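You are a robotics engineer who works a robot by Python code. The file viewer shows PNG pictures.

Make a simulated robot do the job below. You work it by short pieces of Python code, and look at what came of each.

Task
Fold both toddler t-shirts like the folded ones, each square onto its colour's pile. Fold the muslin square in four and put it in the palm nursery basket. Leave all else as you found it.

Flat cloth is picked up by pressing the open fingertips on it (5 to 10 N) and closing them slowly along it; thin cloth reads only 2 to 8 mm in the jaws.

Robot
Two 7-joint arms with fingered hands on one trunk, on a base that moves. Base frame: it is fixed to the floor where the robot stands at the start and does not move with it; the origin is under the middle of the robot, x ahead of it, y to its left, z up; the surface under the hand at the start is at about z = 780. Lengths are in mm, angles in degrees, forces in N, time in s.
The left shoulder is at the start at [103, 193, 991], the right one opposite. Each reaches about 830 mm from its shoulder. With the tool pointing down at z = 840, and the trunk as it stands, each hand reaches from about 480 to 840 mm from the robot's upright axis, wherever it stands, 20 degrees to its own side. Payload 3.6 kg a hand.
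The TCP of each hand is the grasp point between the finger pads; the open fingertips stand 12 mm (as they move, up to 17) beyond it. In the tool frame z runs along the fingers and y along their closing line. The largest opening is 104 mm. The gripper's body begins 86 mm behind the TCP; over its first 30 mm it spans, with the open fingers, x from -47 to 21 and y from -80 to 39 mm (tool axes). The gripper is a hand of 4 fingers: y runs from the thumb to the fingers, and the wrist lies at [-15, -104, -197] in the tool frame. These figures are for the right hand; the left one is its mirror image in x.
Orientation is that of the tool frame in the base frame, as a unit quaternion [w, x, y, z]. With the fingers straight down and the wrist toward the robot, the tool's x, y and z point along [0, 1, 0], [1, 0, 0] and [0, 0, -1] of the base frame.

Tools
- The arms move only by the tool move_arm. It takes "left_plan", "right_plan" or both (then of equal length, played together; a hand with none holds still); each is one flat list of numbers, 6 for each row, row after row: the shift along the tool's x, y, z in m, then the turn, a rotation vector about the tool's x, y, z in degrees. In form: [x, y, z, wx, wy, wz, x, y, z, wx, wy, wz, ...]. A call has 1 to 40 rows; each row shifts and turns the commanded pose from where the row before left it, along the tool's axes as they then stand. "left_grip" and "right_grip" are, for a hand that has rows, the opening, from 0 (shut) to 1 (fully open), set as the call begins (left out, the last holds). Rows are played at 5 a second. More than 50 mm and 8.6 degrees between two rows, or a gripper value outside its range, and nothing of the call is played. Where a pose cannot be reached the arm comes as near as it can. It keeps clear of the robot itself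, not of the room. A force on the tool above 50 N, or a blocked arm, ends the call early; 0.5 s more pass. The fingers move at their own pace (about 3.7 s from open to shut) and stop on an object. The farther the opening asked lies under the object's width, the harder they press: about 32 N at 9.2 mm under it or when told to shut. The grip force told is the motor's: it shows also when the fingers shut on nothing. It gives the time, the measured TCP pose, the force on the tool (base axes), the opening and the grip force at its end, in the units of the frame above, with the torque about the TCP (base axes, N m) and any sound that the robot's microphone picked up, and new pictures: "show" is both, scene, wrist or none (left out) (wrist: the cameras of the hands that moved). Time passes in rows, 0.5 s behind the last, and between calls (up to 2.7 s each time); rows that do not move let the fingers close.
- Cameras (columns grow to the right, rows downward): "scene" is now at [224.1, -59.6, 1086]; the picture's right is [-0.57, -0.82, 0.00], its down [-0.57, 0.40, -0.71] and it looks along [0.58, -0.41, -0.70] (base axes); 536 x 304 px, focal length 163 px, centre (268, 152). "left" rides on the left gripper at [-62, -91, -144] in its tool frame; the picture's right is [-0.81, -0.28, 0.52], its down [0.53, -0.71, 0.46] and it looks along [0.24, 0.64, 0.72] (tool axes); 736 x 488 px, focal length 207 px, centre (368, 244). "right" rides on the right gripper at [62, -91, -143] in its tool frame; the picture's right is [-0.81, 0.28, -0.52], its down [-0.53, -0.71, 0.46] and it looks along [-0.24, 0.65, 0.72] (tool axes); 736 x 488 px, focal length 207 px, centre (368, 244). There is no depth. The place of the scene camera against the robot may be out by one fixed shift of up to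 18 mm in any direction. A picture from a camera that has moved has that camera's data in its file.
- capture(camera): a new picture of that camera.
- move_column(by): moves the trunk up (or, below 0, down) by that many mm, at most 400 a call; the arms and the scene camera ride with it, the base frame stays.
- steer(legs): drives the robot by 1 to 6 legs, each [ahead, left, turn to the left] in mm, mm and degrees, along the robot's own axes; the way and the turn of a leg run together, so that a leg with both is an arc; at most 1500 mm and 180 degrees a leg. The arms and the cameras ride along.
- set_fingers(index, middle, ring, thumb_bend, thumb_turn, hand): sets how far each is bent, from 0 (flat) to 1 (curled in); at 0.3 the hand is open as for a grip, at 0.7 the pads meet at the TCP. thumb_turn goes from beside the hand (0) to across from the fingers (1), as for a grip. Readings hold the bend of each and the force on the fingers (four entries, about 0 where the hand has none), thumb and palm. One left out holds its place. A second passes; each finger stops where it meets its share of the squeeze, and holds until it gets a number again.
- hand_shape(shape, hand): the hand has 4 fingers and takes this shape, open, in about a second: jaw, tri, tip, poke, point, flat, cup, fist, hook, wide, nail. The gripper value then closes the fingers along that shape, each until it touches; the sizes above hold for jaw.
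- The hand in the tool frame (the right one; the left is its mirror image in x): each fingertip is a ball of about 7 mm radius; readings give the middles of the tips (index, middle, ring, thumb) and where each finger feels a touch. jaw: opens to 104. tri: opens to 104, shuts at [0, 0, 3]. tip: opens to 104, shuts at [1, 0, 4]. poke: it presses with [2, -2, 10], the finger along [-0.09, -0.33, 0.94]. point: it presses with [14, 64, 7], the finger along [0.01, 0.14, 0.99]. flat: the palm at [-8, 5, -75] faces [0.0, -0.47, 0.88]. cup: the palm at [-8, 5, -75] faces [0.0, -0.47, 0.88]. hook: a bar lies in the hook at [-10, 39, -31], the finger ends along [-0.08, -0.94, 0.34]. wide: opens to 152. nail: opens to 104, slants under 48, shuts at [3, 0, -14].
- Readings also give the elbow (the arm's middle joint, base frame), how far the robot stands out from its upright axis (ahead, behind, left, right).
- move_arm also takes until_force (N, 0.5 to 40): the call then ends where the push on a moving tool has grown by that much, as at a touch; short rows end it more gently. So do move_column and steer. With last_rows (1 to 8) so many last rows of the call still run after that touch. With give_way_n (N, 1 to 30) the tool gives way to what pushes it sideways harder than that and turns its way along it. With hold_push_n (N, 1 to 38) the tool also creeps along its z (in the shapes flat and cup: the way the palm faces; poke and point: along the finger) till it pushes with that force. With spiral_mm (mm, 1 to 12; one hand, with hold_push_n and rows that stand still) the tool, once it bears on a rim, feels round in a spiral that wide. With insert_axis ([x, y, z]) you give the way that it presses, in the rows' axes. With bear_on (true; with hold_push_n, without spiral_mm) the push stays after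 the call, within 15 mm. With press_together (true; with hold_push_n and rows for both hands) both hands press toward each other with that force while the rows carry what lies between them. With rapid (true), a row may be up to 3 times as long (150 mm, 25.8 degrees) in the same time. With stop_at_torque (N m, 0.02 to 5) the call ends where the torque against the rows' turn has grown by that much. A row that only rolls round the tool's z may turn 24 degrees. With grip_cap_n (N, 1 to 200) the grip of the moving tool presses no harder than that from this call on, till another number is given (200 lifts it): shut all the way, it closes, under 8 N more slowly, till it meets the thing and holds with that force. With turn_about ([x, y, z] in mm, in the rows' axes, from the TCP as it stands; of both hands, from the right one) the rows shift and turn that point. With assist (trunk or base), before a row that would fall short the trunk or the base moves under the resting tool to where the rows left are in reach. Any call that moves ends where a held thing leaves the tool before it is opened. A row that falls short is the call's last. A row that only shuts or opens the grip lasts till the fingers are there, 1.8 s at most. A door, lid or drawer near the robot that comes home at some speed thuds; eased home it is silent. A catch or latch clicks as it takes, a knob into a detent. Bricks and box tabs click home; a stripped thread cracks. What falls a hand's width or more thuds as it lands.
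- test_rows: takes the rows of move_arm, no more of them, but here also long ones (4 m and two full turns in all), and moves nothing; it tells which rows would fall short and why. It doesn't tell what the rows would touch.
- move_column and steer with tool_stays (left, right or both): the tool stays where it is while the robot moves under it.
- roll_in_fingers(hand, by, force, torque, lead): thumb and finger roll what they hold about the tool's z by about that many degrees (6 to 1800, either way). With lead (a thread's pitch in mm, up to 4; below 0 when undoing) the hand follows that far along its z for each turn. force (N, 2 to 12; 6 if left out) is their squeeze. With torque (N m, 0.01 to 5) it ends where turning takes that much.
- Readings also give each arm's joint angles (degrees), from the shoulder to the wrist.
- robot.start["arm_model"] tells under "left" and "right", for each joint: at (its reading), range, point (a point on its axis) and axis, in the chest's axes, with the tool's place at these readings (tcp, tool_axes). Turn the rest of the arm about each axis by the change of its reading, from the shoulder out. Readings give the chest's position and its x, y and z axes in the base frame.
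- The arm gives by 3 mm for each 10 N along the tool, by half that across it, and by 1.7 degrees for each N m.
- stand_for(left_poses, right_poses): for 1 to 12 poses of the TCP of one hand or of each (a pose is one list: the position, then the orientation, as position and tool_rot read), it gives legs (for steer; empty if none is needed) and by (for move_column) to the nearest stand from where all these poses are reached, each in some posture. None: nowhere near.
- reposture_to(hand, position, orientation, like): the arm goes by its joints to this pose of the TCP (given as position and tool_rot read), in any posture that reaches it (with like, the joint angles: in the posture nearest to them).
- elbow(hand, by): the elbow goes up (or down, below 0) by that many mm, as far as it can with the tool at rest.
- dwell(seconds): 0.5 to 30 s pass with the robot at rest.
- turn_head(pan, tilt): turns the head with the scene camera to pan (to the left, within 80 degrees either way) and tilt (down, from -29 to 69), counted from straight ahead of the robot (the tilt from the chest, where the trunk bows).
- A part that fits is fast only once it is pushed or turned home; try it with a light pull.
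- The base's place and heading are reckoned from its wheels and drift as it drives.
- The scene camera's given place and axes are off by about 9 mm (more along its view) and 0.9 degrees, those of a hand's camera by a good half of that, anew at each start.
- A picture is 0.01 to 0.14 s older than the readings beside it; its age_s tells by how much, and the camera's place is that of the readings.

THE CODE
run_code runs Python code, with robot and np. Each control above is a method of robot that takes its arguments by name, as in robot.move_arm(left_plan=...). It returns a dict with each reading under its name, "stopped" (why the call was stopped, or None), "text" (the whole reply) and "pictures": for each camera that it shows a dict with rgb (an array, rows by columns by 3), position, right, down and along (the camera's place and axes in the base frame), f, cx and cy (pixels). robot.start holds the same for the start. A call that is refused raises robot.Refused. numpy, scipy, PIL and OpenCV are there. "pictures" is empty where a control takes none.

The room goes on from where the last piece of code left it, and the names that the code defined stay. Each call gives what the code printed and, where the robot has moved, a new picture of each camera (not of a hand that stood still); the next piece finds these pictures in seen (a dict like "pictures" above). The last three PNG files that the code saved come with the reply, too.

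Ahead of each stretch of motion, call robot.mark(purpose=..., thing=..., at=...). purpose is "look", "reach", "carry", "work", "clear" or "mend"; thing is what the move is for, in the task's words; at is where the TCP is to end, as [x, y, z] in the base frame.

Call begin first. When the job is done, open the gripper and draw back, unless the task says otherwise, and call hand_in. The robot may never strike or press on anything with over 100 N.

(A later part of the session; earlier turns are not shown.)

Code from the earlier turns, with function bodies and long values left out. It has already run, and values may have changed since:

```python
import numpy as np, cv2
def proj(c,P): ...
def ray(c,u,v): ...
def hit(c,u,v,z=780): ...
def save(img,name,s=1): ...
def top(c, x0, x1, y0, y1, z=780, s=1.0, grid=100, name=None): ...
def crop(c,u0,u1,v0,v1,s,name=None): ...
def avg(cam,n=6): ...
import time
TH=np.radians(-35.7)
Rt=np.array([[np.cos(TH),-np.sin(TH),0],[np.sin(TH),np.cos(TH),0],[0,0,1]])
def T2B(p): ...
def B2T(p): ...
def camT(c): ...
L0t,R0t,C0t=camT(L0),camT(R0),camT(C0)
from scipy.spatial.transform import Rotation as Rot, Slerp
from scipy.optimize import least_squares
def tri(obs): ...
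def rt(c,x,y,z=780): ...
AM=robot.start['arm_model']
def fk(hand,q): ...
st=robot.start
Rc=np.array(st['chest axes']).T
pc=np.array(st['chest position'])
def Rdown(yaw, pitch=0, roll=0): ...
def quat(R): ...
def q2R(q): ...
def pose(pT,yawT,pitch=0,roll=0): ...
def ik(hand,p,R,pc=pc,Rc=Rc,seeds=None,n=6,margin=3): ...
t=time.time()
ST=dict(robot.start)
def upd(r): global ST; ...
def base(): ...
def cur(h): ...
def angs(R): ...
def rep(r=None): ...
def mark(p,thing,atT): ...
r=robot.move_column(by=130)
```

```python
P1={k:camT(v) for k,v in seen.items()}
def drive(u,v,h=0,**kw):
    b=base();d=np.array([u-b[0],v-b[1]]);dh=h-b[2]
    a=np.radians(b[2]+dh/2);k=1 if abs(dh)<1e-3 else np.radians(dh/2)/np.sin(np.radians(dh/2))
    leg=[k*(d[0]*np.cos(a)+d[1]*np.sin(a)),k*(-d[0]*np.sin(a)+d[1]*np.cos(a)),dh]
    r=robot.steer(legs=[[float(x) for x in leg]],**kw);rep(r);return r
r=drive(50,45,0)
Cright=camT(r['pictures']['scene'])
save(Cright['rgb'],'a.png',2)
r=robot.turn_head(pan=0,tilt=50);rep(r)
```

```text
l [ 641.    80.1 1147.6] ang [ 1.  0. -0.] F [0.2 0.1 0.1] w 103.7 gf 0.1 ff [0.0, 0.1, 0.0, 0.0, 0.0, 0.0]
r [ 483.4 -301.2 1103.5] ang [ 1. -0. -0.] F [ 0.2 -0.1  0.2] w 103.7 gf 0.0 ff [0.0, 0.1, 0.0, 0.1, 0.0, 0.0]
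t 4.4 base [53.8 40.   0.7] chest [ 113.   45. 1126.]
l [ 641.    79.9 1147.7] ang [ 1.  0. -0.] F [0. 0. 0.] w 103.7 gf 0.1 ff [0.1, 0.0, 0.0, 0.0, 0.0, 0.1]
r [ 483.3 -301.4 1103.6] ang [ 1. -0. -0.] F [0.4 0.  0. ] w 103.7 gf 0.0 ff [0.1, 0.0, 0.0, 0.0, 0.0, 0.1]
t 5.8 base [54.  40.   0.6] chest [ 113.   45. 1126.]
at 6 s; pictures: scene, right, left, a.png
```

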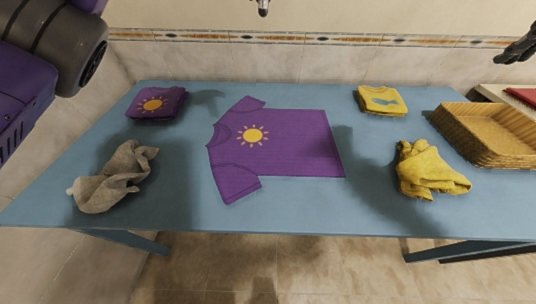

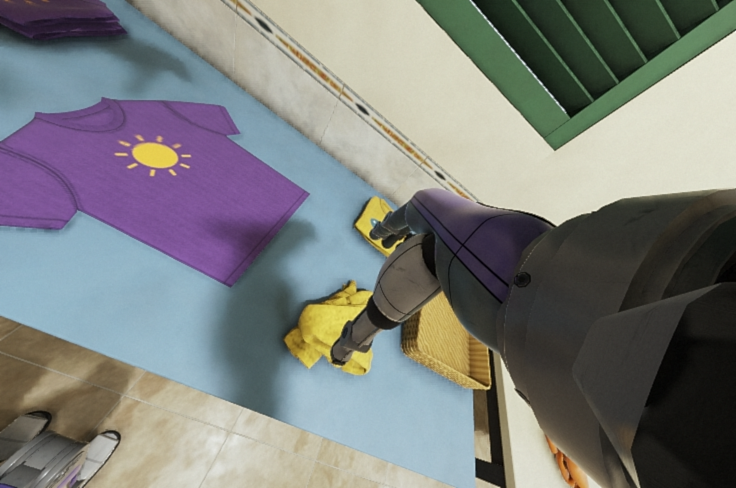

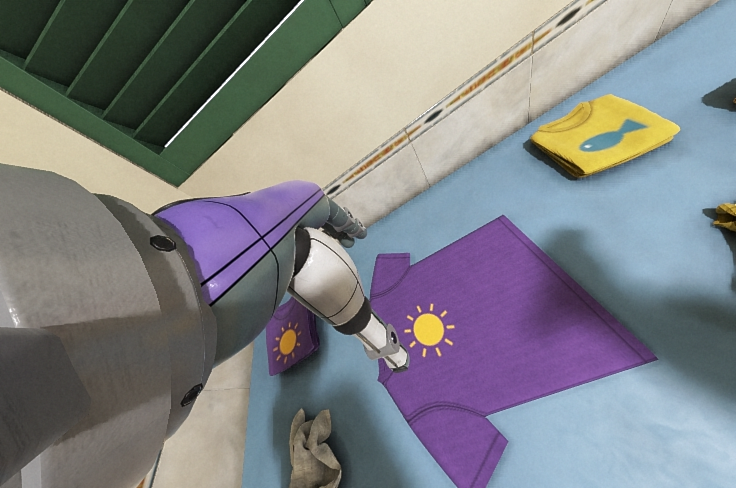

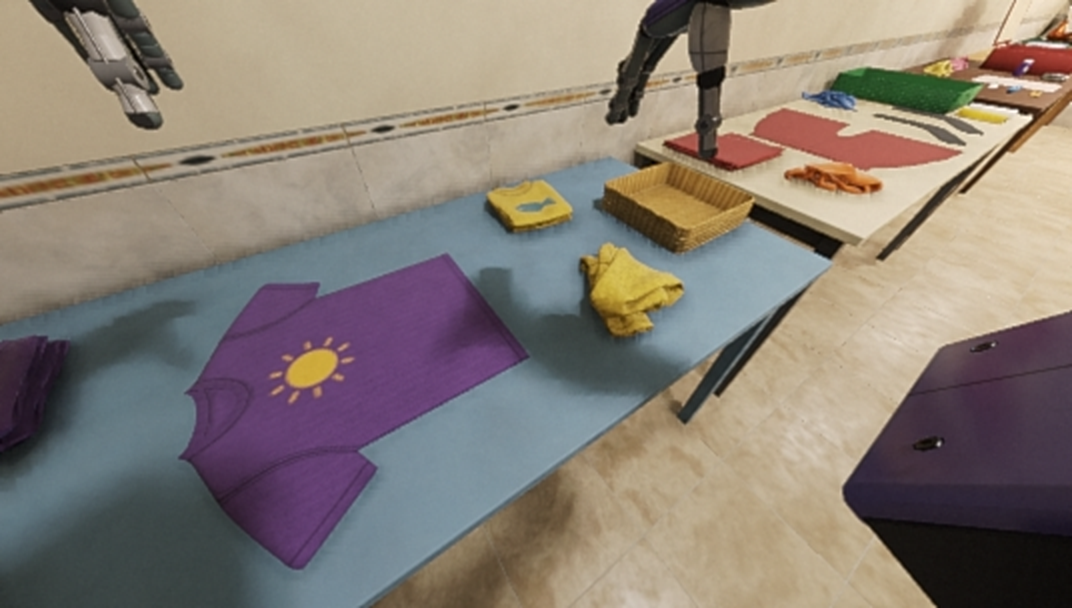

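```python
from scipy.interpolate import PchipInterpolator, CubicSpline
def RD(yaw=0,pitch=0,roll=0):
    # table frame; pitch>0: fingertips swing away from the wrist side (forward at yaw 0); roll about the closing line
    R0=np.array([[0,1,0],[1,0,0],[0,0,-1.]]).T
    return Rot.from_euler('ZYX',[yaw,-pitch,roll],degrees=True).as_matrix()@R0
def angs(R):
    R0=np.array([[0,1,0],[1,0,0],[0,0,-1.]]).T
    e=Rot.from_matrix(R@R0.T).as_euler('ZYX',degrees=True);return np.array([e[0],-e[1],e[2]])
def path(wps,step=35,astep=7.0,ease=True,n=None):
    # wps: dict hand-> list of [x,y,z,yaw,pitch,roll] (equal length); starts from the present pose
    W={}
    for h,w in wps.items():
        p,R=cur(h);a=angs(R)
        w=[list(x)+[0]*(6-len(x)) for x in w]
        if a[0]-w[0][3]>180:a[0]-=360
        if a[0]-w[0][3]<-180:a[0]+=360
        W[h]=np.array([np.r_[p,a]]+w,float)
    seg=np.max([np.maximum(np.linalg.norm(np.diff(w[:,:3],axis=0),axis=1)/step,np.linalg.norm(np.diff(w[:,3:],axis=0),axis=1)/astep) for w in W.values()],0)+1e-3
    s=np.r_[0,np.cumsum(seg)]
    F={h:PchipInterpolator(s,w) for h,w in W.items()}
    ss=np.linspace(0,s[-1],400);D={h:F[h](ss) for h in F}
    dl=np.max([np.maximum(np.linalg.norm(np.diff(w[:,:3],axis=0),axis=1)/step,np.linalg.norm(np.diff(w[:,3:],axis=0),axis=1)/astep) for w in D.values()],0)+1e-9
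    L=np.r_[0,np.cumsum(dl)]
    N=n or max(1,int(np.ceil(L[-1]+(2 if ease and L[-1]>1.5 else 0))))
    v=np.ones(N)
    if ease and N>=4: v[0]=v[-1]=0.35;v[1]=v[-2]=0.72
    l=np.cumsum(v)/v.sum()*L[-1]
    return {h:F[h](np.interp(l,L,ss)) for h in F}
def torows(h,P):
    p,R=cur(h);rows=[]
    for w in P:
        R2=RD(*w[3:6]);rows.append(np.r_[R.T@(w[:3]-p)/1000,np.degrees(Rot.from_matrix(R.T@R2).as_rotvec())]);p,R=np.array(w[:3]),R2
    return np.array(rows)
def test(wps,**kw):
    P=path(wps,**kw);a={h+'_plan':torows(h,P[h]).ravel().tolist() for h in P}
    print(len(list(P.values())[0]),'rows',robot.test_rows(**a)['text'])
def go(wps,grip=None,step=35,astep=7.0,ease=True,n=None,quiet=False,**kw):
    P=path(wps,step,astep,ease,n);N=len(list(P.values())[0])
    rows={h:torows(h,P[h]) for h in P}
    k=int(np.ceil(N/40));idx=np.array_split(np.arange(N),k)
    for j,ii in enumerate(idx):
        a={h+'_plan':rows[h][ii].ravel().tolist() for h in P}
        if grip is not None and j==0:
            for h in P:
                g=grip[h] if isinstance(grip,dict) else grip
                if g is not None:a[h+'_grip']=float(g)
        r=robot.move_arm(**a,**kw);upd(r)
        if r.get('stopped'):break
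    if not quiet: rep(r)
    elif r.get('stopped'): print('STOPPED',r['stopped'])
    extra(r)
    return r
KN=set(robot.start.keys())
def extra(r):
    for k in r:
        if k not in KN: print('  ',k,':',r[k])
def cams(names=('scene','left','right'),n=1):
    return {k:camT(avg(k,n)) for k in names}
P2=cams(n=3)
a=top(P2['left'],380,1000,-250,350,z=783,s=1.0)
b=top(P2['right'],380,1000,-250,350,z=783,s=1.0)
c=top(P2['scene'],380,1000,-250,350,z=783,s=1.0)
save(np.hstack([a,b,c]),'a.png')
test({'left':[[588,236,830,0],[588,236,795,0],[540,236,950,0],[440,236,1160,0,25],[780,236,800,0]],'right':[[588,-143,830,0],[588,-143,795,0],[540,-143,950,0],[440,-143,1160,0,25],[780,-143,800,0]]},step=48)
```

```text
30 rows left hand would fall short: row 17, 18 (row 17: joint 4 at its end (1 is at the shoulder); short by 7.0 mm and 1.0 degrees; another posture of the arm reaches the last pose; with assist the robot looks for a place from which the rows are in reach)
right hand would fall short: row 17, 18, 28, 29, 30 (row 17: joint 4 at its end (1 is at the shoulder); short by 20.0 mm and 3.0 degrees; another posture of the arm reaches the last pose; with assist the robot looks for a place from which the rows are in reach)
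left fingertips at the last pose, as now bent (base frame): [[815.0, -302.0, 798.0], [826.0, -289.0, 797.0], [836.0, -275.0, 801.0], [723.0, -229.0, 799.0]]
right fingertips at the last pose, as now bent (base frame): [[601.0, -600.0, 797.0], [591.0, -615.0, 796.0], [582.0, -628.0, 800.0], [502.0, -537.0, 798.0]]
at 6 s; pictures: scene, a.png
```

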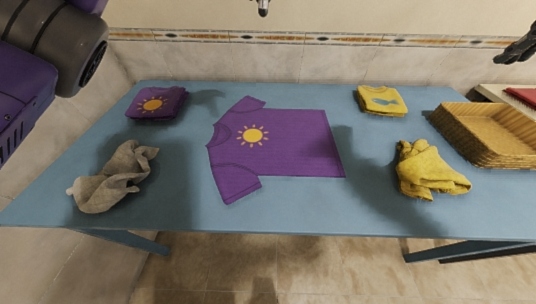

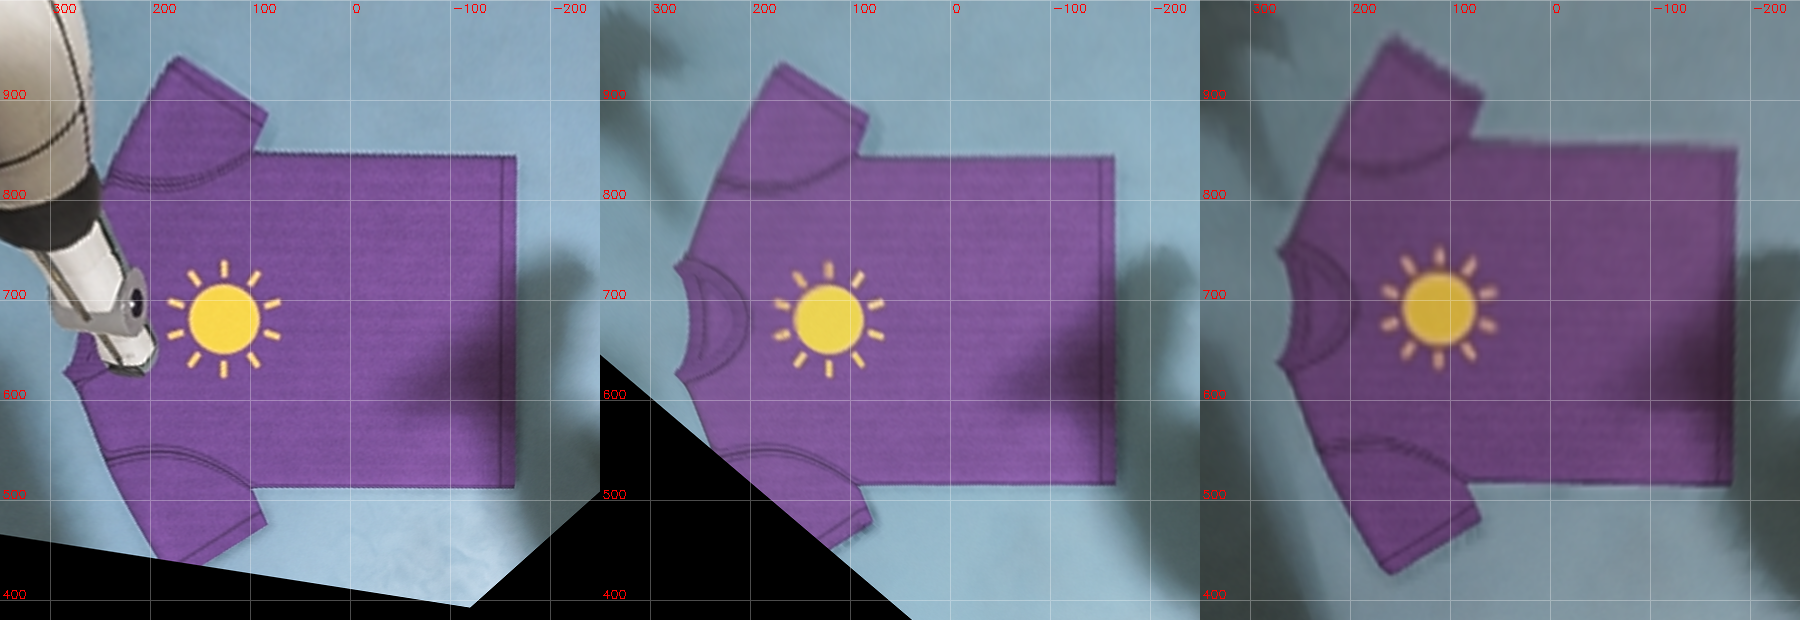

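```python
# scene camera mount correction, fitted to the hand cameras
true=np.array([(514,-164),(844,-165),(940,170),(886,83),(477,81),(681,124),(627,281),(422,171)],float)
sc=np.array([(514,-181),(852,-186),(965,155),(905,67),(480,69),(691,111),(636,273),(426,160)],float)
def corr(c,x):
    M=np.array([c['right'],c['down'],c['along']]).T
    d=dict(c);d['position']=np.array(c['position'])+M@x[:3]
    M2=M@Rot.from_rotvec(np.radians(x[3:])).as_matrix()
    d['right'],d['down'],d['along']=M2.T;return d
def Z(p,z=783):return np.c_[p,np.full(len(p),z)]
uv=proj(P2['scene'],Z(sc))[0]
f=lambda x:np.r_[(proj(corr(P2['scene'],x),Z(true))[0]-uv).ravel()/0.5,x[:3]/12,x[3:]/0.9]
XS=least_squares(f,np.zeros(6)).x;print(XS.round(1),f(XS).round(1))
def fix(k,c):
    c=camT(c);return corr(c,XS) if k=='scene' else c
def cams(names=('scene','left','right'),n=1):
    return {k:fix(k,avg(k,n)) for k in names}
mark('reach','purple t-shirt',[588,-141,812])
r=go({'left':[[595,215,900,0],[588,232,812,0]],'right':[[578,-160,900,0],[588,-141,812,0]]},grip=0.55,step=42)
print(r['text'])
```

```text
[-13.6  -1.    7.6  -0.6  -0.1  -0.7] [-0.4 -0.3  0.2 -0.7 -0.5  0.7  0.2  0.4  0.3 -0.1  0.2  0.   0.7 -0.7
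 -0.7  0.6 -1.1 -0.1  0.6 -0.7 -0.1 -0.8]
l [588.1 231.9 811.4] ang [ 0. -0.  0.] F [ 0.2 -0.1  0.1] w 57.2 gf 0.1 ff [0.0, 0.1, 0.0, 0.0, 0.0, 0.0]
r [ 587.9 -140.4  811.5] ang [ 0. -0. -0.] F [-0.1 -0.1  0.1] w 56.4 gf 0.0 ff [0.0, 0.0, 0.0, 0.1, 0.0, 0.1]
t 8.6 base [53.9 40.1  0.6] chest [ 113.   45. 1126.]
   left joints allow a turn about the tool's z of : [210.0, -120.0]
   right joints allow a turn about the tool's z of : [70.0, -130.0]
t: 8.6
left_position: [612.9, -154.8, 811.4]
left_tool_rot: [0.0, 0.889, 0.458, 0.0]
left_contact_force: [0.1, -0.2, 0.1]
left_moment: [0.02, 0.01, 0.0]
left_gripper_width: 57.2
left_finger_force: 0.1
left_shape: jaw
left_bend: [0.48, 0.48, 0.48, 0.48, 1.0]
left_finger forces: [0.0, 0.1, 0.0, 0.0, 0.0, 0.0]
left_fingertips: [[-6.2, 35.7, 4.9], [11.3, 36.8, 3.1], [27.7, 36.0, 0.3], [-0.6, -36.4, 3.1]]
left_joint angles: [89.6, 53.6, -71.0, 115.2, 37.7, -72.1, 62.7]
left_elbow: [525.0, 207.0, 1013.0]
right_position: [395.5, -457.1, 811.5]
right_tool_rot: [0.0, 0.889, 0.458, -0.001]
right_contact_force: [-0.1, 0.0, 0.1]
right_moment: [0.01, 0.0, -0.01]
right_gripper_width: 56.4
right_finger_force: 0.0
right_shape: jaw
right_bend: [0.48, 0.48, 0.48, 0.48, 1.0]
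right_finger forces: [0.0, 0.0, 0.0, 0.1, 0.0, 0.1]
right_fingertips: [[5.9, 35.8, 4.3], [-11.3, 35.1, 4.3], [-27.0, 35.3, -0.4], [-0.2, -35.9, 3.5]]
right_joint angles: [-34.5, 136.6, 37.2, 116.2, 41.1, -45.3, 99.5]
right_elbow: [93.0, -493.0, 1191.0]
left joints allow a turn about the tool's z of: [210.0, -120.0]
right joints allow a turn about the tool's z of: [70.0, -130.0]
trunk travel left (down, up): [-348.0, 188.0]
robot x, y, heading: [67.2, 1.1, -35.1]
stands out: [610.0, 270.0, 500.0, 470.0]
chest position: [118.4, -29.4, 1126.4]
chest axes: [[0.697, -0.4875, -0.5259], [0.5732, 0.8194, 0.0], [0.4309, -0.3014, 0.8506]]
head pan, tilt: [0.1, 50.0]
at 9 s; pictures: scene, right, left
```

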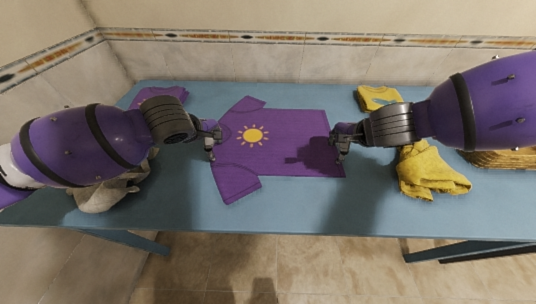

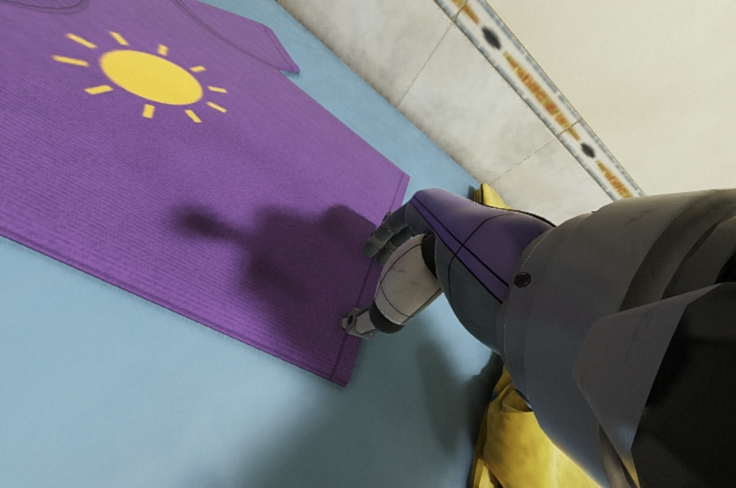

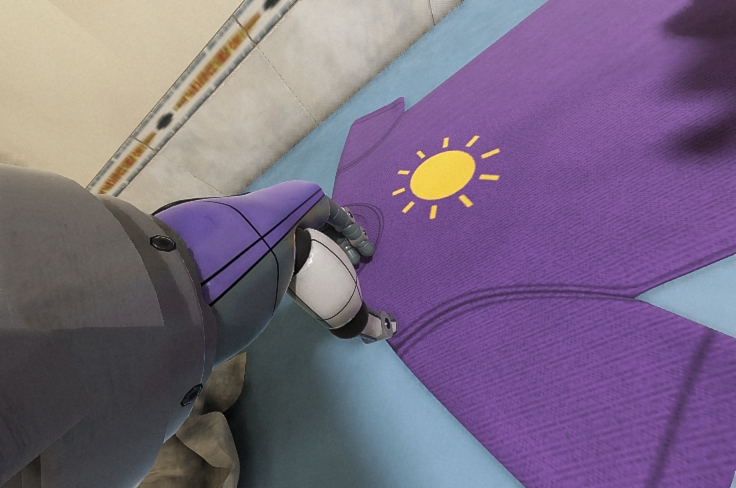

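```python
def tipsT(h):
    p,R=cur(h);return p+np.array(ST[h+'_fingertips'])@R.T
def showtips(h,c,z=783,box=None,s=3):
    im=np.array(c['rgb']).copy()
    im=cv2.resize(im,None,fx=s,fy=s,interpolation=cv2.INTER_CUBIC)
    for t in tipsT(h):
        for P,col in((t,(0,255,0)),([t[0],t[1],z],(255,0,0))):
            uv=(proj(c,P)[0]+0.5)*s-0.5;cv2.circle(im,(int(uv[0]),int(uv[1])),4,col,-1)
    return im[150*s:400*s,260*s:480*s]
P3={k:fix(k,v) for k,v in seen.items()}
save(np.hstack([showtips('left',P3['left']),showtips('right',P3['right'])]),'a.png')
def both(lst,vl,vr): return {'left':[[w[0],vl]+list(w[1:]) for w in lst],'right':[[w[0],vr]+list(w[1:]) for w in lst]}
test(both([[575,900,0],[500,1080,0,5],[470,1150,0,10],[560,1030,0,5],[780,800,0]],232,-141),step=40)
```

```text
23 rows right hand would fall short: row 22, 23 (row 22: joint 1, 2 at its end (1 is at the shoulder); short by 9.0 mm and 0.0 degrees; another posture of the arm reaches the last pose; with assist the robot looks for a place from which the rows are in reach)
left fingertips at the last pose, as now bent (base frame): [[794.0, -293.0, 797.0], [804.0, -279.0, 798.0], [813.0, -266.0, 801.0], [739.0, -246.0, 798.0]]
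right fingertips at the last pose, as now bent (base frame): [[583.0, -587.0, 796.0], [572.0, -600.0, 796.0], [564.0, -613.0, 800.0], [521.0, -549.0, 797.0]]
at 9 s; pictures: scene, a.png
```

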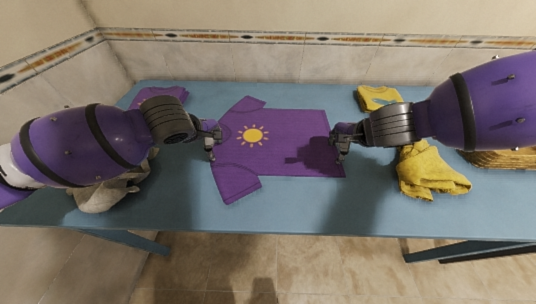

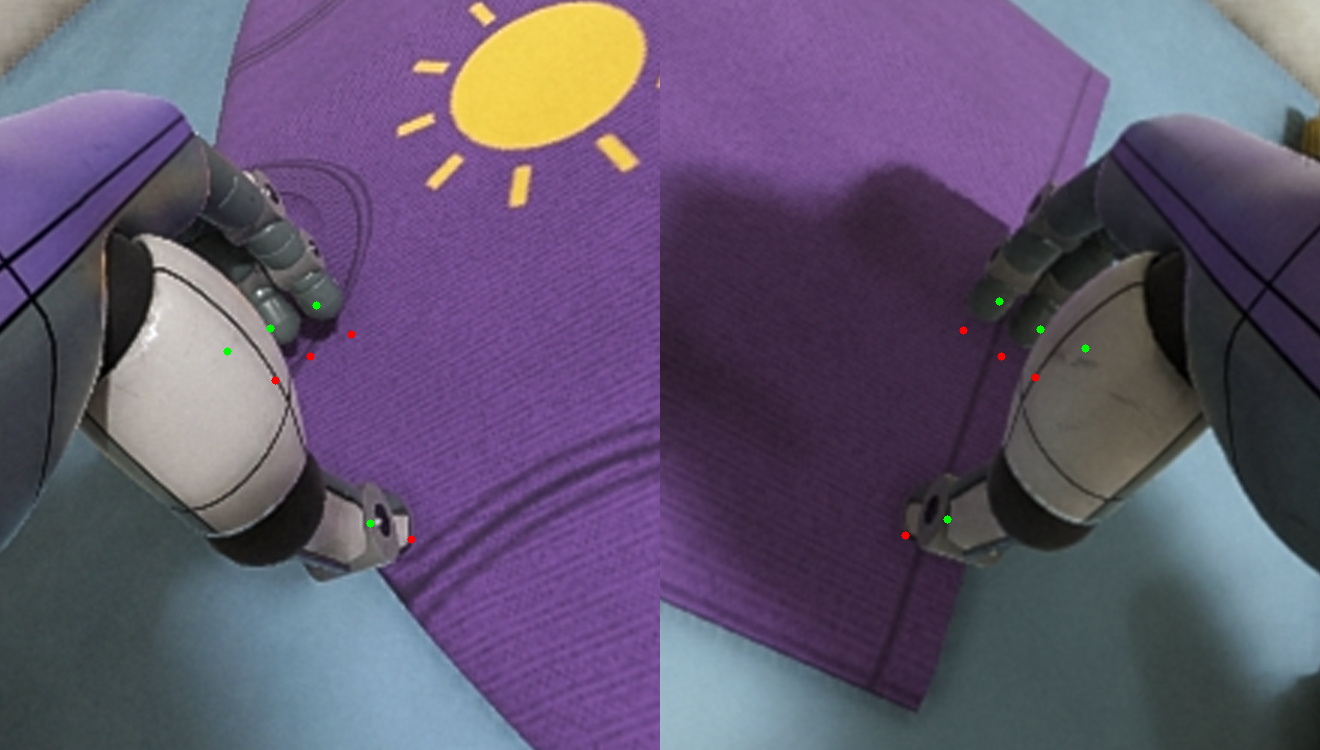

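```python
r=robot.elbow(hand='right',by=-170);rep(r);print(ST['right_joint angles'],ST['right_elbow'])
test(both([[575,900,0],[500,1080,0,5],[470,1150,0,10],[560,1030,0,5],[780,800,0]],232,-141),step=40)
def still(hands,n,grip=None,**kw):
    a={h+'_plan':[0.0]*6*n for h in hands}
    if grip is not None:
        for h in hands:a[h+'_grip']=float(grip[h] if isinstance(grip,dict) else grip)
    r=robot.move_arm(**a,**kw);rep(r);extra(r);return r
KN|={"left joints allow a turn about the tool's z of","right joints allow a turn about the tool's z of"}
r=go(both([[588,786,0]],232,-141),n=6,ease=False,until_force=3)
```

```text
l [588.1 231.7 812.2] ang [ 0.  0. -0.] F [ 0.1 -0.2  0. ] w 57.2 gf 0.1 ff [0.0, 0.0, 0.0, 0.1, 0.0, 0.1]
r [ 587.8 -141.1  812. ] ang [ 0. -0. -0.] F [0.4 0.3 0.2] w 56.4 gf 0.1 ff [0.0, 0.0, 0.1, 0.0, 0.1, 0.0]
t 10.2 base [53.9 40.1  0.6] chest [ 113.   45. 1127.]
[-66.8, 123.4, 79.6, 116.2, 41.0, -62.6, 75.3] [40.0, -508.0, 1083.0]
23 rows right hand would fall short: row 22, 23 (row 22: joint 1, 2 at its end (1 is at the shoulder); short by 9.0 mm and 0.0 degrees; another posture of the arm reaches the last pose; with assist the robot looks for a place from which the rows are in reach)
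left fingertips at the last pose, as now bent (base frame): [[794.0, -293.0, 795.0], [804.0, -279.0, 796.0], [813.0, -266.0, 799.0], [739.0, -246.0, 796.0]]
right fingertips at the last pose, as now bent (base frame): [[584.0, -586.0, 796.0], [573.0, -600.0, 795.0], [564.0, -613.0, 799.0], [522.0, -549.0, 797.0]]
STOPPED: stopped in row 6 (left hand): the force on the tool changed by as much as was asked; the commanded pose now lies on the row's line, as far along as the tool got
l [588.1 232.2 793.3] ang [-0.  0. -0.] F [0.4 0.  1.9] w 57.0 gf 0.0 ff [0.1, 0.0, 0.1, 0.1, 0.0, 0.0]
r [ 587.7 -140.9  794. ] ang [-0. -0. -0.] F [ 0.1 -0.2  1.8] w 56.4 gf 0.1 ff [0.0, 0.0, 0.0, 0.0, 0.0, 0.1]
t 12.0 base [53.9 40.1  0.6] chest [ 113.   45. 1126.]
   stopped in row 6 (left hand) : the force on the tool changed by as much as was asked; the commanded pose now lies on the row's line, as far along as the tool got
at 12 s; pictures: scene, right, left
```

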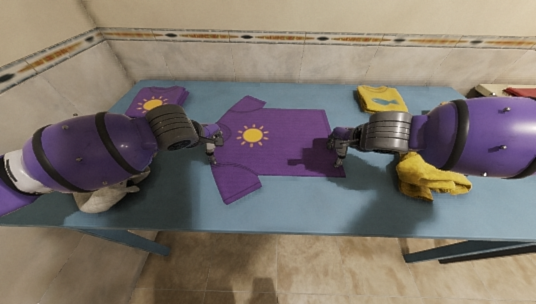

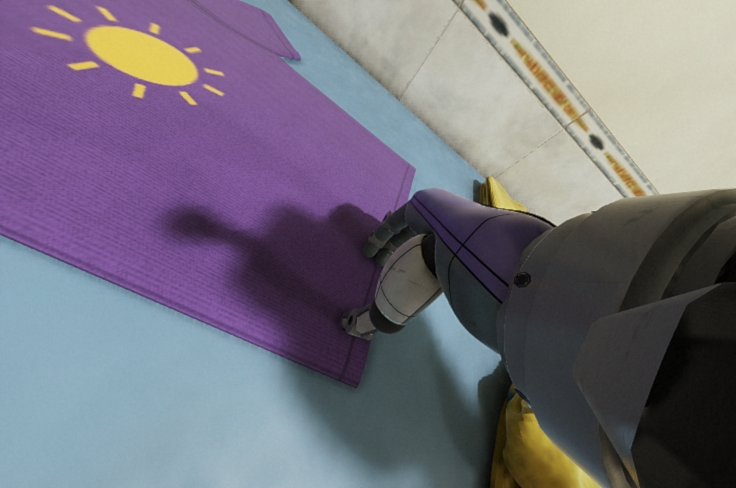

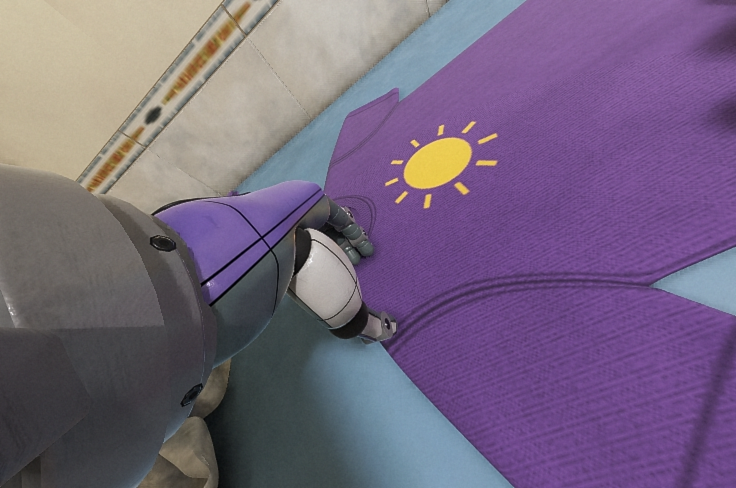

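```python
mark('work','purple t-shirt',[588,-141,793])
LR=['left','right']
r=still(LR,4,hold_push_n=6)
r=still(LR,12,grip=0,hold_push_n=6)
print(ST['left_fingertips'],ST['right_fingertips'])
```

```text
l [588.3 232.1 792.7] ang [-0.  0. -0.] F [-0.1  0.   5.9] w 57.2 gf 0.1 ff [0.0, 0.0, 0.0, 0.0, 0.0, 0.0]
r [ 587.7 -140.9  793.3] ang [-0.  0. -0.] F [-0.2 -0.4  6.4] w 56.8 gf 0.1 ff [0.0, 0.0, 0.1, 0.0, 0.0, 0.0]
t 13.0 base [54.  40.   0.6] chest [ 113.   45. 1126.]
   left_mean force : [0.17, -0.15, 4.23]
   right_mean force : [-0.09, -0.13, 4.38]
l [587.5 232.  793.3] ang [-0.  0. -0.] F [-0.1  0.4  5.8] w 0.0 gf 32.0 ff [0.0, 0.0, 0.0, 0.1, 0.1, 0.1]
r [ 587.3 -140.   793.6] ang [-0.  0.  0.] F [-0.2  1.3  5.5] w 0.0 gf 31.8 ff [0.1, 0.1, 0.0, 0.0, 0.0, 0.1]
t 18.0 base [53.9 40.1  0.6] chest [ 112.   45. 1126.]
   left_mean force : [0.05, 0.42, 5.63]
   right_mean force : [0.31, 0.94, 5.58]
[[-6.0, 4.8, 4.7], [6.8, 4.1, 4.3], [27.2, 0.0, 2.0], [-0.7, -10.2, 3.7]] [[7.3, 2.9, 3.8], [-10.4, 2.0, 4.2], [-26.8, -0.3, 0.0], [-0.5, -10.1, 2.8]]
at 18 s; pictures: scene, right, left
```

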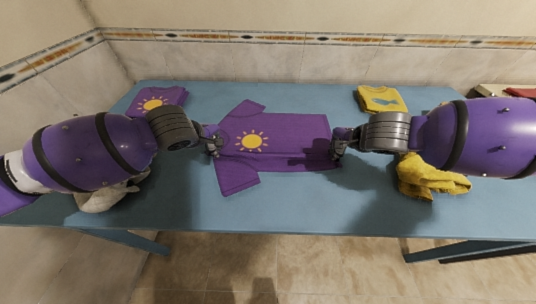

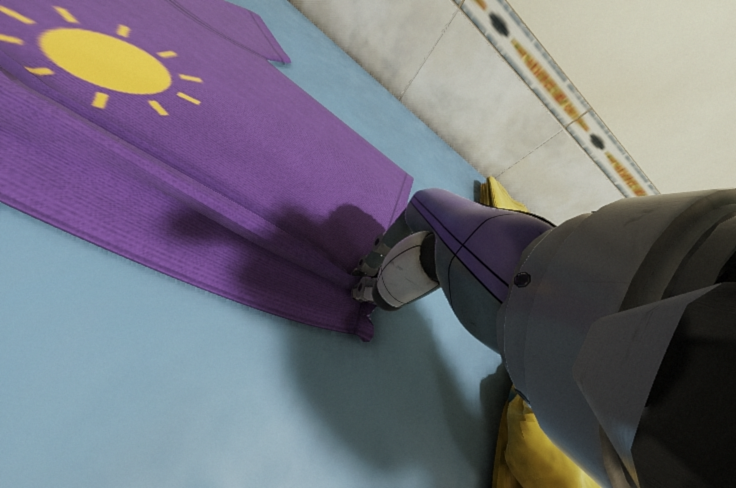

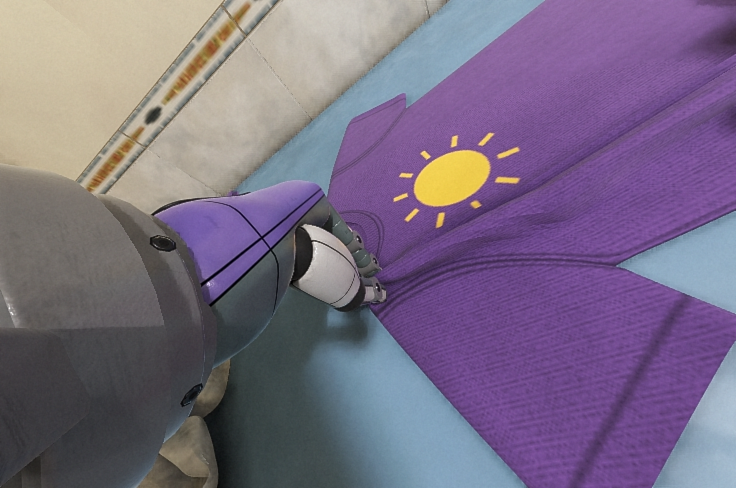

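```python
mark('work','purple t-shirt',[570,-142,920])
r=go(both([[585,830,0],[570,920,0]],233,-142),step=22)
```

```text
l [570.5 232.7 916.4] ang [ 0. -0.  0.] F [ 0.2 -0.4 -0.3] w 0.0 gf 31.9 ff [0.0, 0.0, 0.0, 0.1, 0.0, 0.0]
r [ 570.5 -143.1  916.5] ang [ 0. -0.  0.] F [ 0.3  1.  -0.1] w 0.0 gf 31.3 ff [0.1, 0.1, 0.0, 0.1, 0.1, 0.0]
t 20.1 base [53.9 40.1  0.6] chest [ 113.   45. 1126.]
at 20 s; pictures: scene, right, left
```

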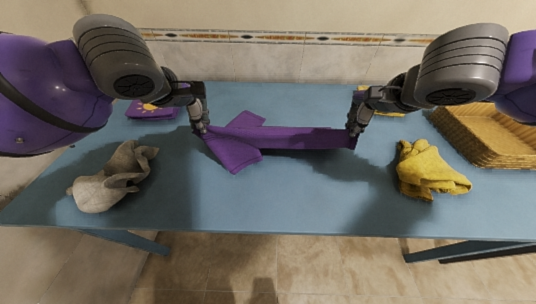

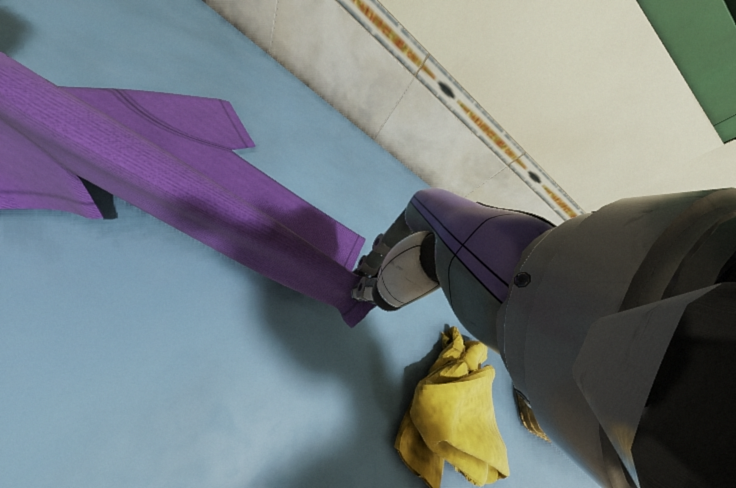

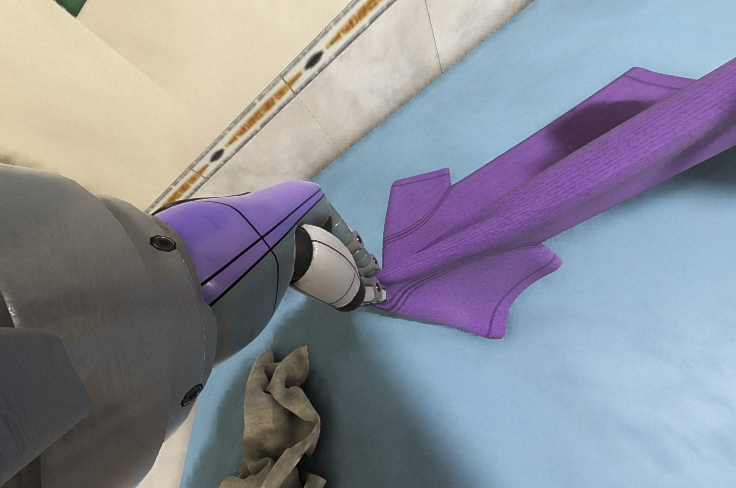

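```python
mark('work','purple t-shirt',[465,-142,1150])
W=both([[520,1050,0],[465,1150,0,4]],233,-143)
test(W,step=28)
r=go(W,step=28)
def look(name='a.png',s=2.4):
    c=fix('scene',avg('scene',3));save(c['rgb'],name,s);return c
c=look()
```

```text
12 rows every row is in reach
left fingertips at the last pose, as now bent (base frame): [[515.0, -89.0, 1145.0], [522.0, -78.0, 1146.0], [530.0, -59.0, 1149.0], [506.0, -76.0, 1145.0]]
right fingertips at the last pose, as now bent (base frame): [[301.0, -383.0, 1146.0], [290.0, -397.0, 1146.0], [279.0, -409.0, 1150.0], [286.0, -382.0, 1146.0]]
l [ 464.6  234.1 1149.8] ang [-0.  4. -0.] F [ 0.1 -0.5 -0.3] w 0.0 gf 31.8 ff [0.0, 0.1, 0.0, 0.0, 0.1, 0.1]
r [ 464.9 -142.8 1149.5] ang [0. 4. 0.] F [ 0.1  0.4 -0.3] w 0.0 gf 31.7 ff [0.0, 0.0, 0.0, 0.1, 0.1, 0.0]
t 23.3 base [53.9 40.1  0.6] chest [ 113.   45. 1127.]
at 25 s; pictures: scene, right, left, a.png
```

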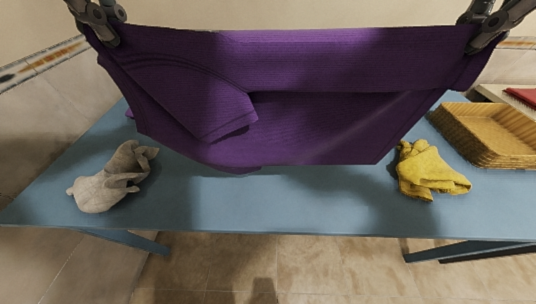

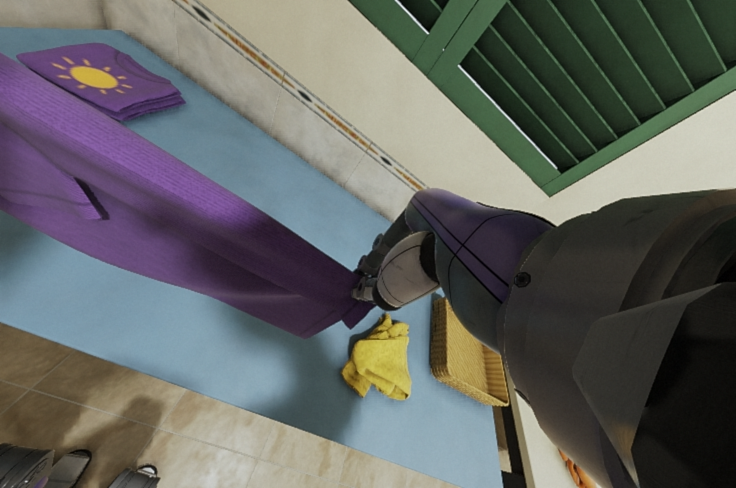

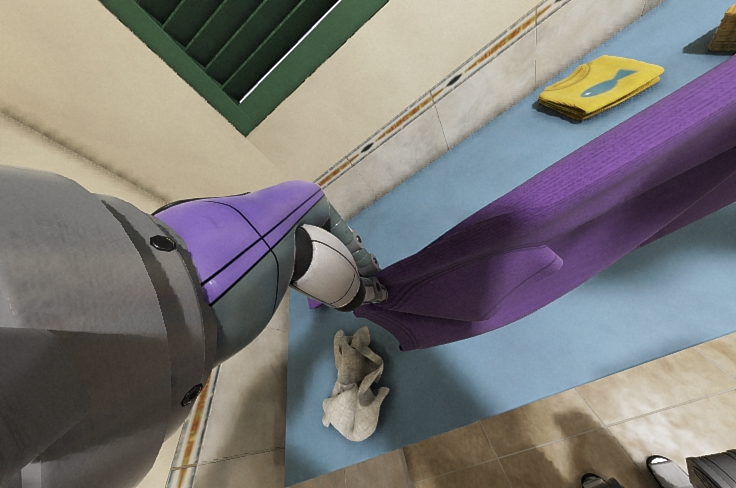

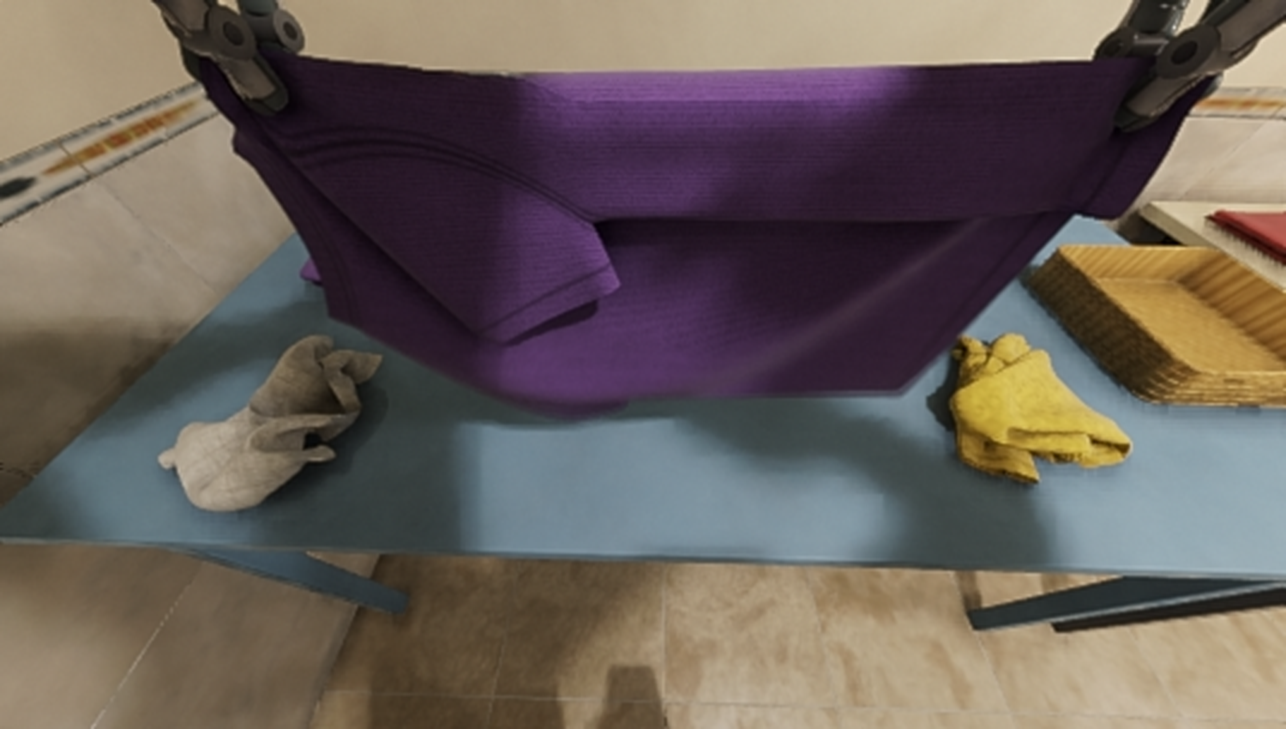

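```python
P=cams()
print(P['scene']['position'],P['left']['position'],P['right']['position'])
save(P['scene']['rgb'],'a.png',2.4)
```

```text
[ 260.9632572    60.81308716 1199.56388814] [ 363.38948161  173.07670165 1287.2       ] [ 362.65444268  -80.38112466 1286.        ]
at 25 s; pictures: a.png
```

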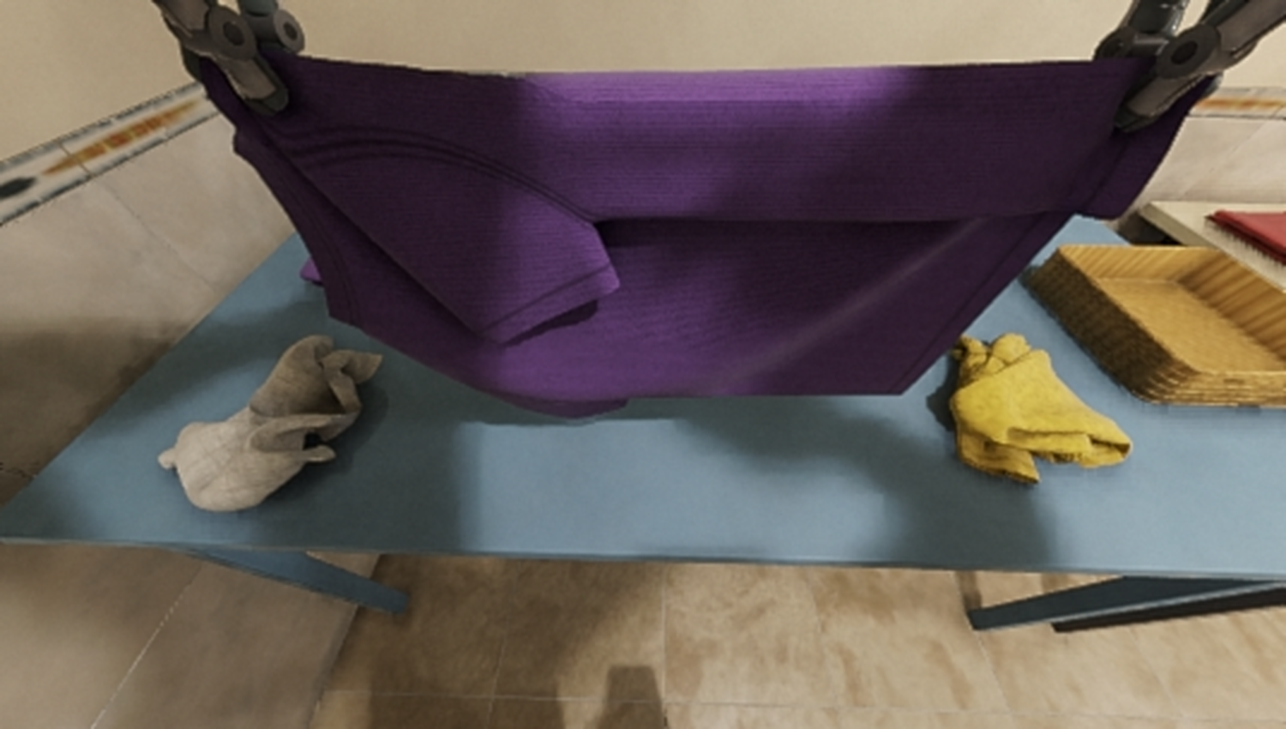

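```python
def chestT():
    return B2T(ST['chest position']),Rt.T@np.array(ST['chest axes']).T
def ikT(h,p,a,db=(0,0,0),n=2,seeds=None):
    pc_,Rc_=chestT();return ik(h,p,RD(*a),pc_+np.array(db),Rc_,seeds=seeds or [np.array([89.6,53.6,-71.0,115.2,37.7,-72.1,62.7])],n=n)
b=base()
for yaw,pit in[(0,0),(0,-20),(-30,0),(-60,0),(0,20)]:
    print(yaw,pit,[(x,int(ikT('left',[b[0]+x,b[1]+150,795],(yaw,pit,0))[0])) for x in [280,320,360,400,440,650,700,750,800]])
```

```text
0 0 [(280, 82), (320, 56), (360, 29), (400, 0), (440, 0), (650, 0), (700, 0), (750, 0), (800, 24)]
0 -20 [(280, 37), (320, 11), (360, 0), (400, 0), (440, 0), (650, 0), (700, 24), (750, 35), (800, 70)]
-30 0 [(280, 64), (320, 40), (360, 13), (400, 0), (440, 0), (650, 0), (700, 0), (750, 2), (800, 38)]
-60 0 [(280, 30), (320, 7), (360, 0), (400, 0), (440, 13), (650, 26), (700, 0), (750, 33), (800, 68)]
0 20 [(280, 60), (320, 54), (360, 41), (400, 18), (440, 0), (650, 0), (700, 0), (750, 0), (800, 44)]
at 25 s; pictures: none, as the robot has not moved
```

```python
for pe in (0,6,12):
    W=both([[452,1108,0,0],[480,1088,0,0],[630,945,0,pe/2],[755,830,0,pe],[790,803,0,pe]],233,-143)
    P=path(W,step=22);a={h+'_plan':torows(h,P[h]).ravel().tolist() for h in P}
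    print(pe,robot.test_rows(**a)['text'].split('left fingertips')[0])
print(ST['right_joint angles'],ST['left_joint angles'])
```

```text
0 right hand would fall short: row 23, 24, 25 (row 23: joint 1, 2 at its end (1 is at the shoulder); short by 10.0 mm and 0.0 degrees; another posture of the arm reaches the last pose; with assist the robot looks for a place from which the rows are in reach)

6 right hand would fall short: row 24, 25 (row 24: joint 1, 2 at its end (1 is at the shoulder); short by 6.0 mm and 0.0 degrees; another posture of the arm reaches the last pose; with assist the robot looks for a place from which the rows are in reach)

12 every row is in reach

[-6.3, 116.9, 83.3, 129.4, 95.7, -89.7, 66.5] [141.0, 58.5, -59.4, 128.8, 88.7, -105.4, 66.5]
at 25 s; pictures: scene
```

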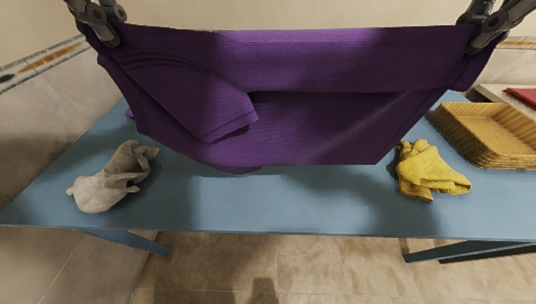

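```python
mark('work','purple t-shirt',[790,-143,803])
W=both([[452,1108,0,0],[482,1088,0,0],[630,945,0,6]],233,-143)
r=go(W,step=22)
```

```text
l [631.  233.4 945.3] ang [-0.  6.  0.] F [-0.1 -0.4 -0.1] w 0.0 gf 31.5 ff [0.0, 0.0, 0.1, 0.1, 0.1, 0.0]
r [ 630.9 -142.9  945.3] ang [-0.  6. -0.] F [ 0.2  0.8 -0.1] w 0.0 gf 31.9 ff [0.0, 0.1, 0.0, 0.0, 0.1, 0.0]
t 28.2 base [53.9 40.1  0.6] chest [ 113.   45. 1127.]
at 28 s; pictures: scene, right, left
```

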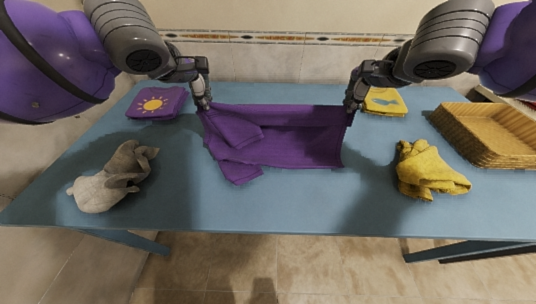

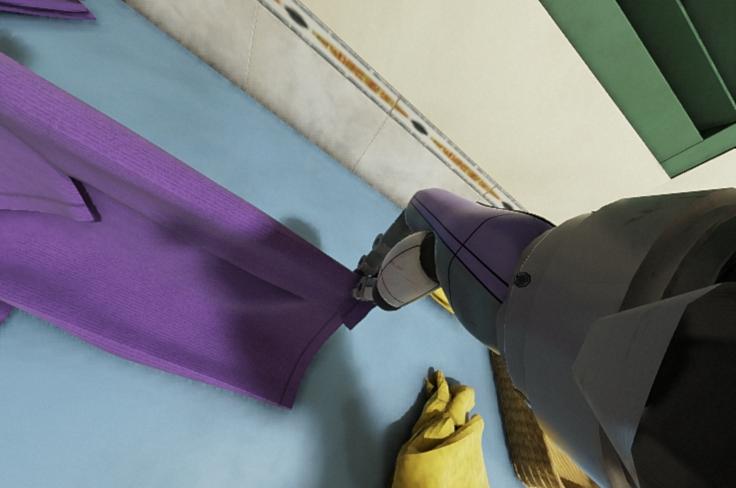

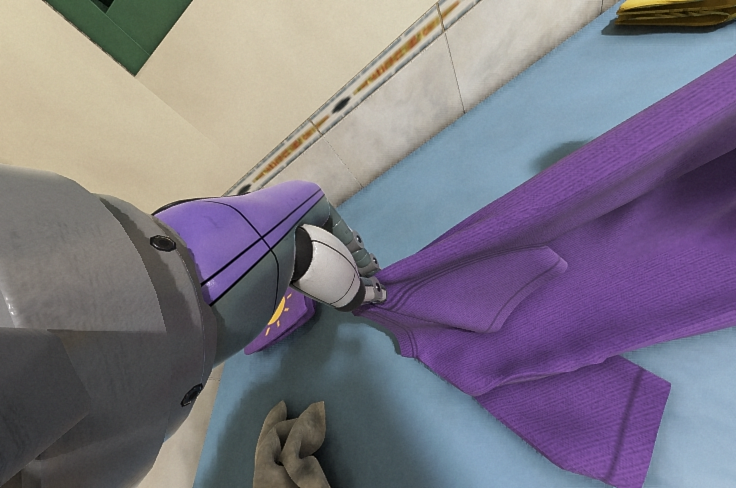

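```python
W=both([[690,905,0,9],[765,835,0,12],[792,806,0,12]],233,-143)
r=go(W,step=20)
MASK={}
def handmask(k):
    m=np.zeros((488,736),np.uint8)
    pts=np.array([(0,160),(60,170),(150,208),(200,192),(290,176),(325,180),(370,225),(385,262),(415,355),(400,375),(330,340),(288,298),(220,368),(160,455),(135,488),(0,488)])
    if k=='right': pts=np.c_[735-pts[:,0],pts[:,1]]
    cv2.fillPoly(m,[pts.astype(np.int32)],1);return m
def tops(P,x0,x1,y0,y1,z=784,s=1.0,names=('left','scene','right'),name='a.png',grid=50,vert=False):
    ims=[top(P[k],x0,x1,y0,y1,z=z,s=s,grid=grid) for k in names]
    save((np.vstack if vert else np.hstack)(ims),name)
P=cams(n=2);tops(P,420,900,-220,330,s=1.1)
```

```text
l [791.2 232.6 806.3] ang [ 0. 12. -0.] F [-0.3 -0.5  0.3] w 0.0 gf 31.8 ff [0.1, 0.0, 0.1, 0.0, 0.0, 0.0]
r [ 792.  -143.7  807.9] ang [-0. 12.  0.] F [-0.2  0.7  0. ] w 0.0 gf 32.2 ff [0.0, 0.0, 0.0, 0.0, 0.0, 0.0]
t 31.9 base [53.9 40.1  0.6] chest [ 113.   45. 1126.]
at 32 s; pictures: scene, right, left, a.png
```

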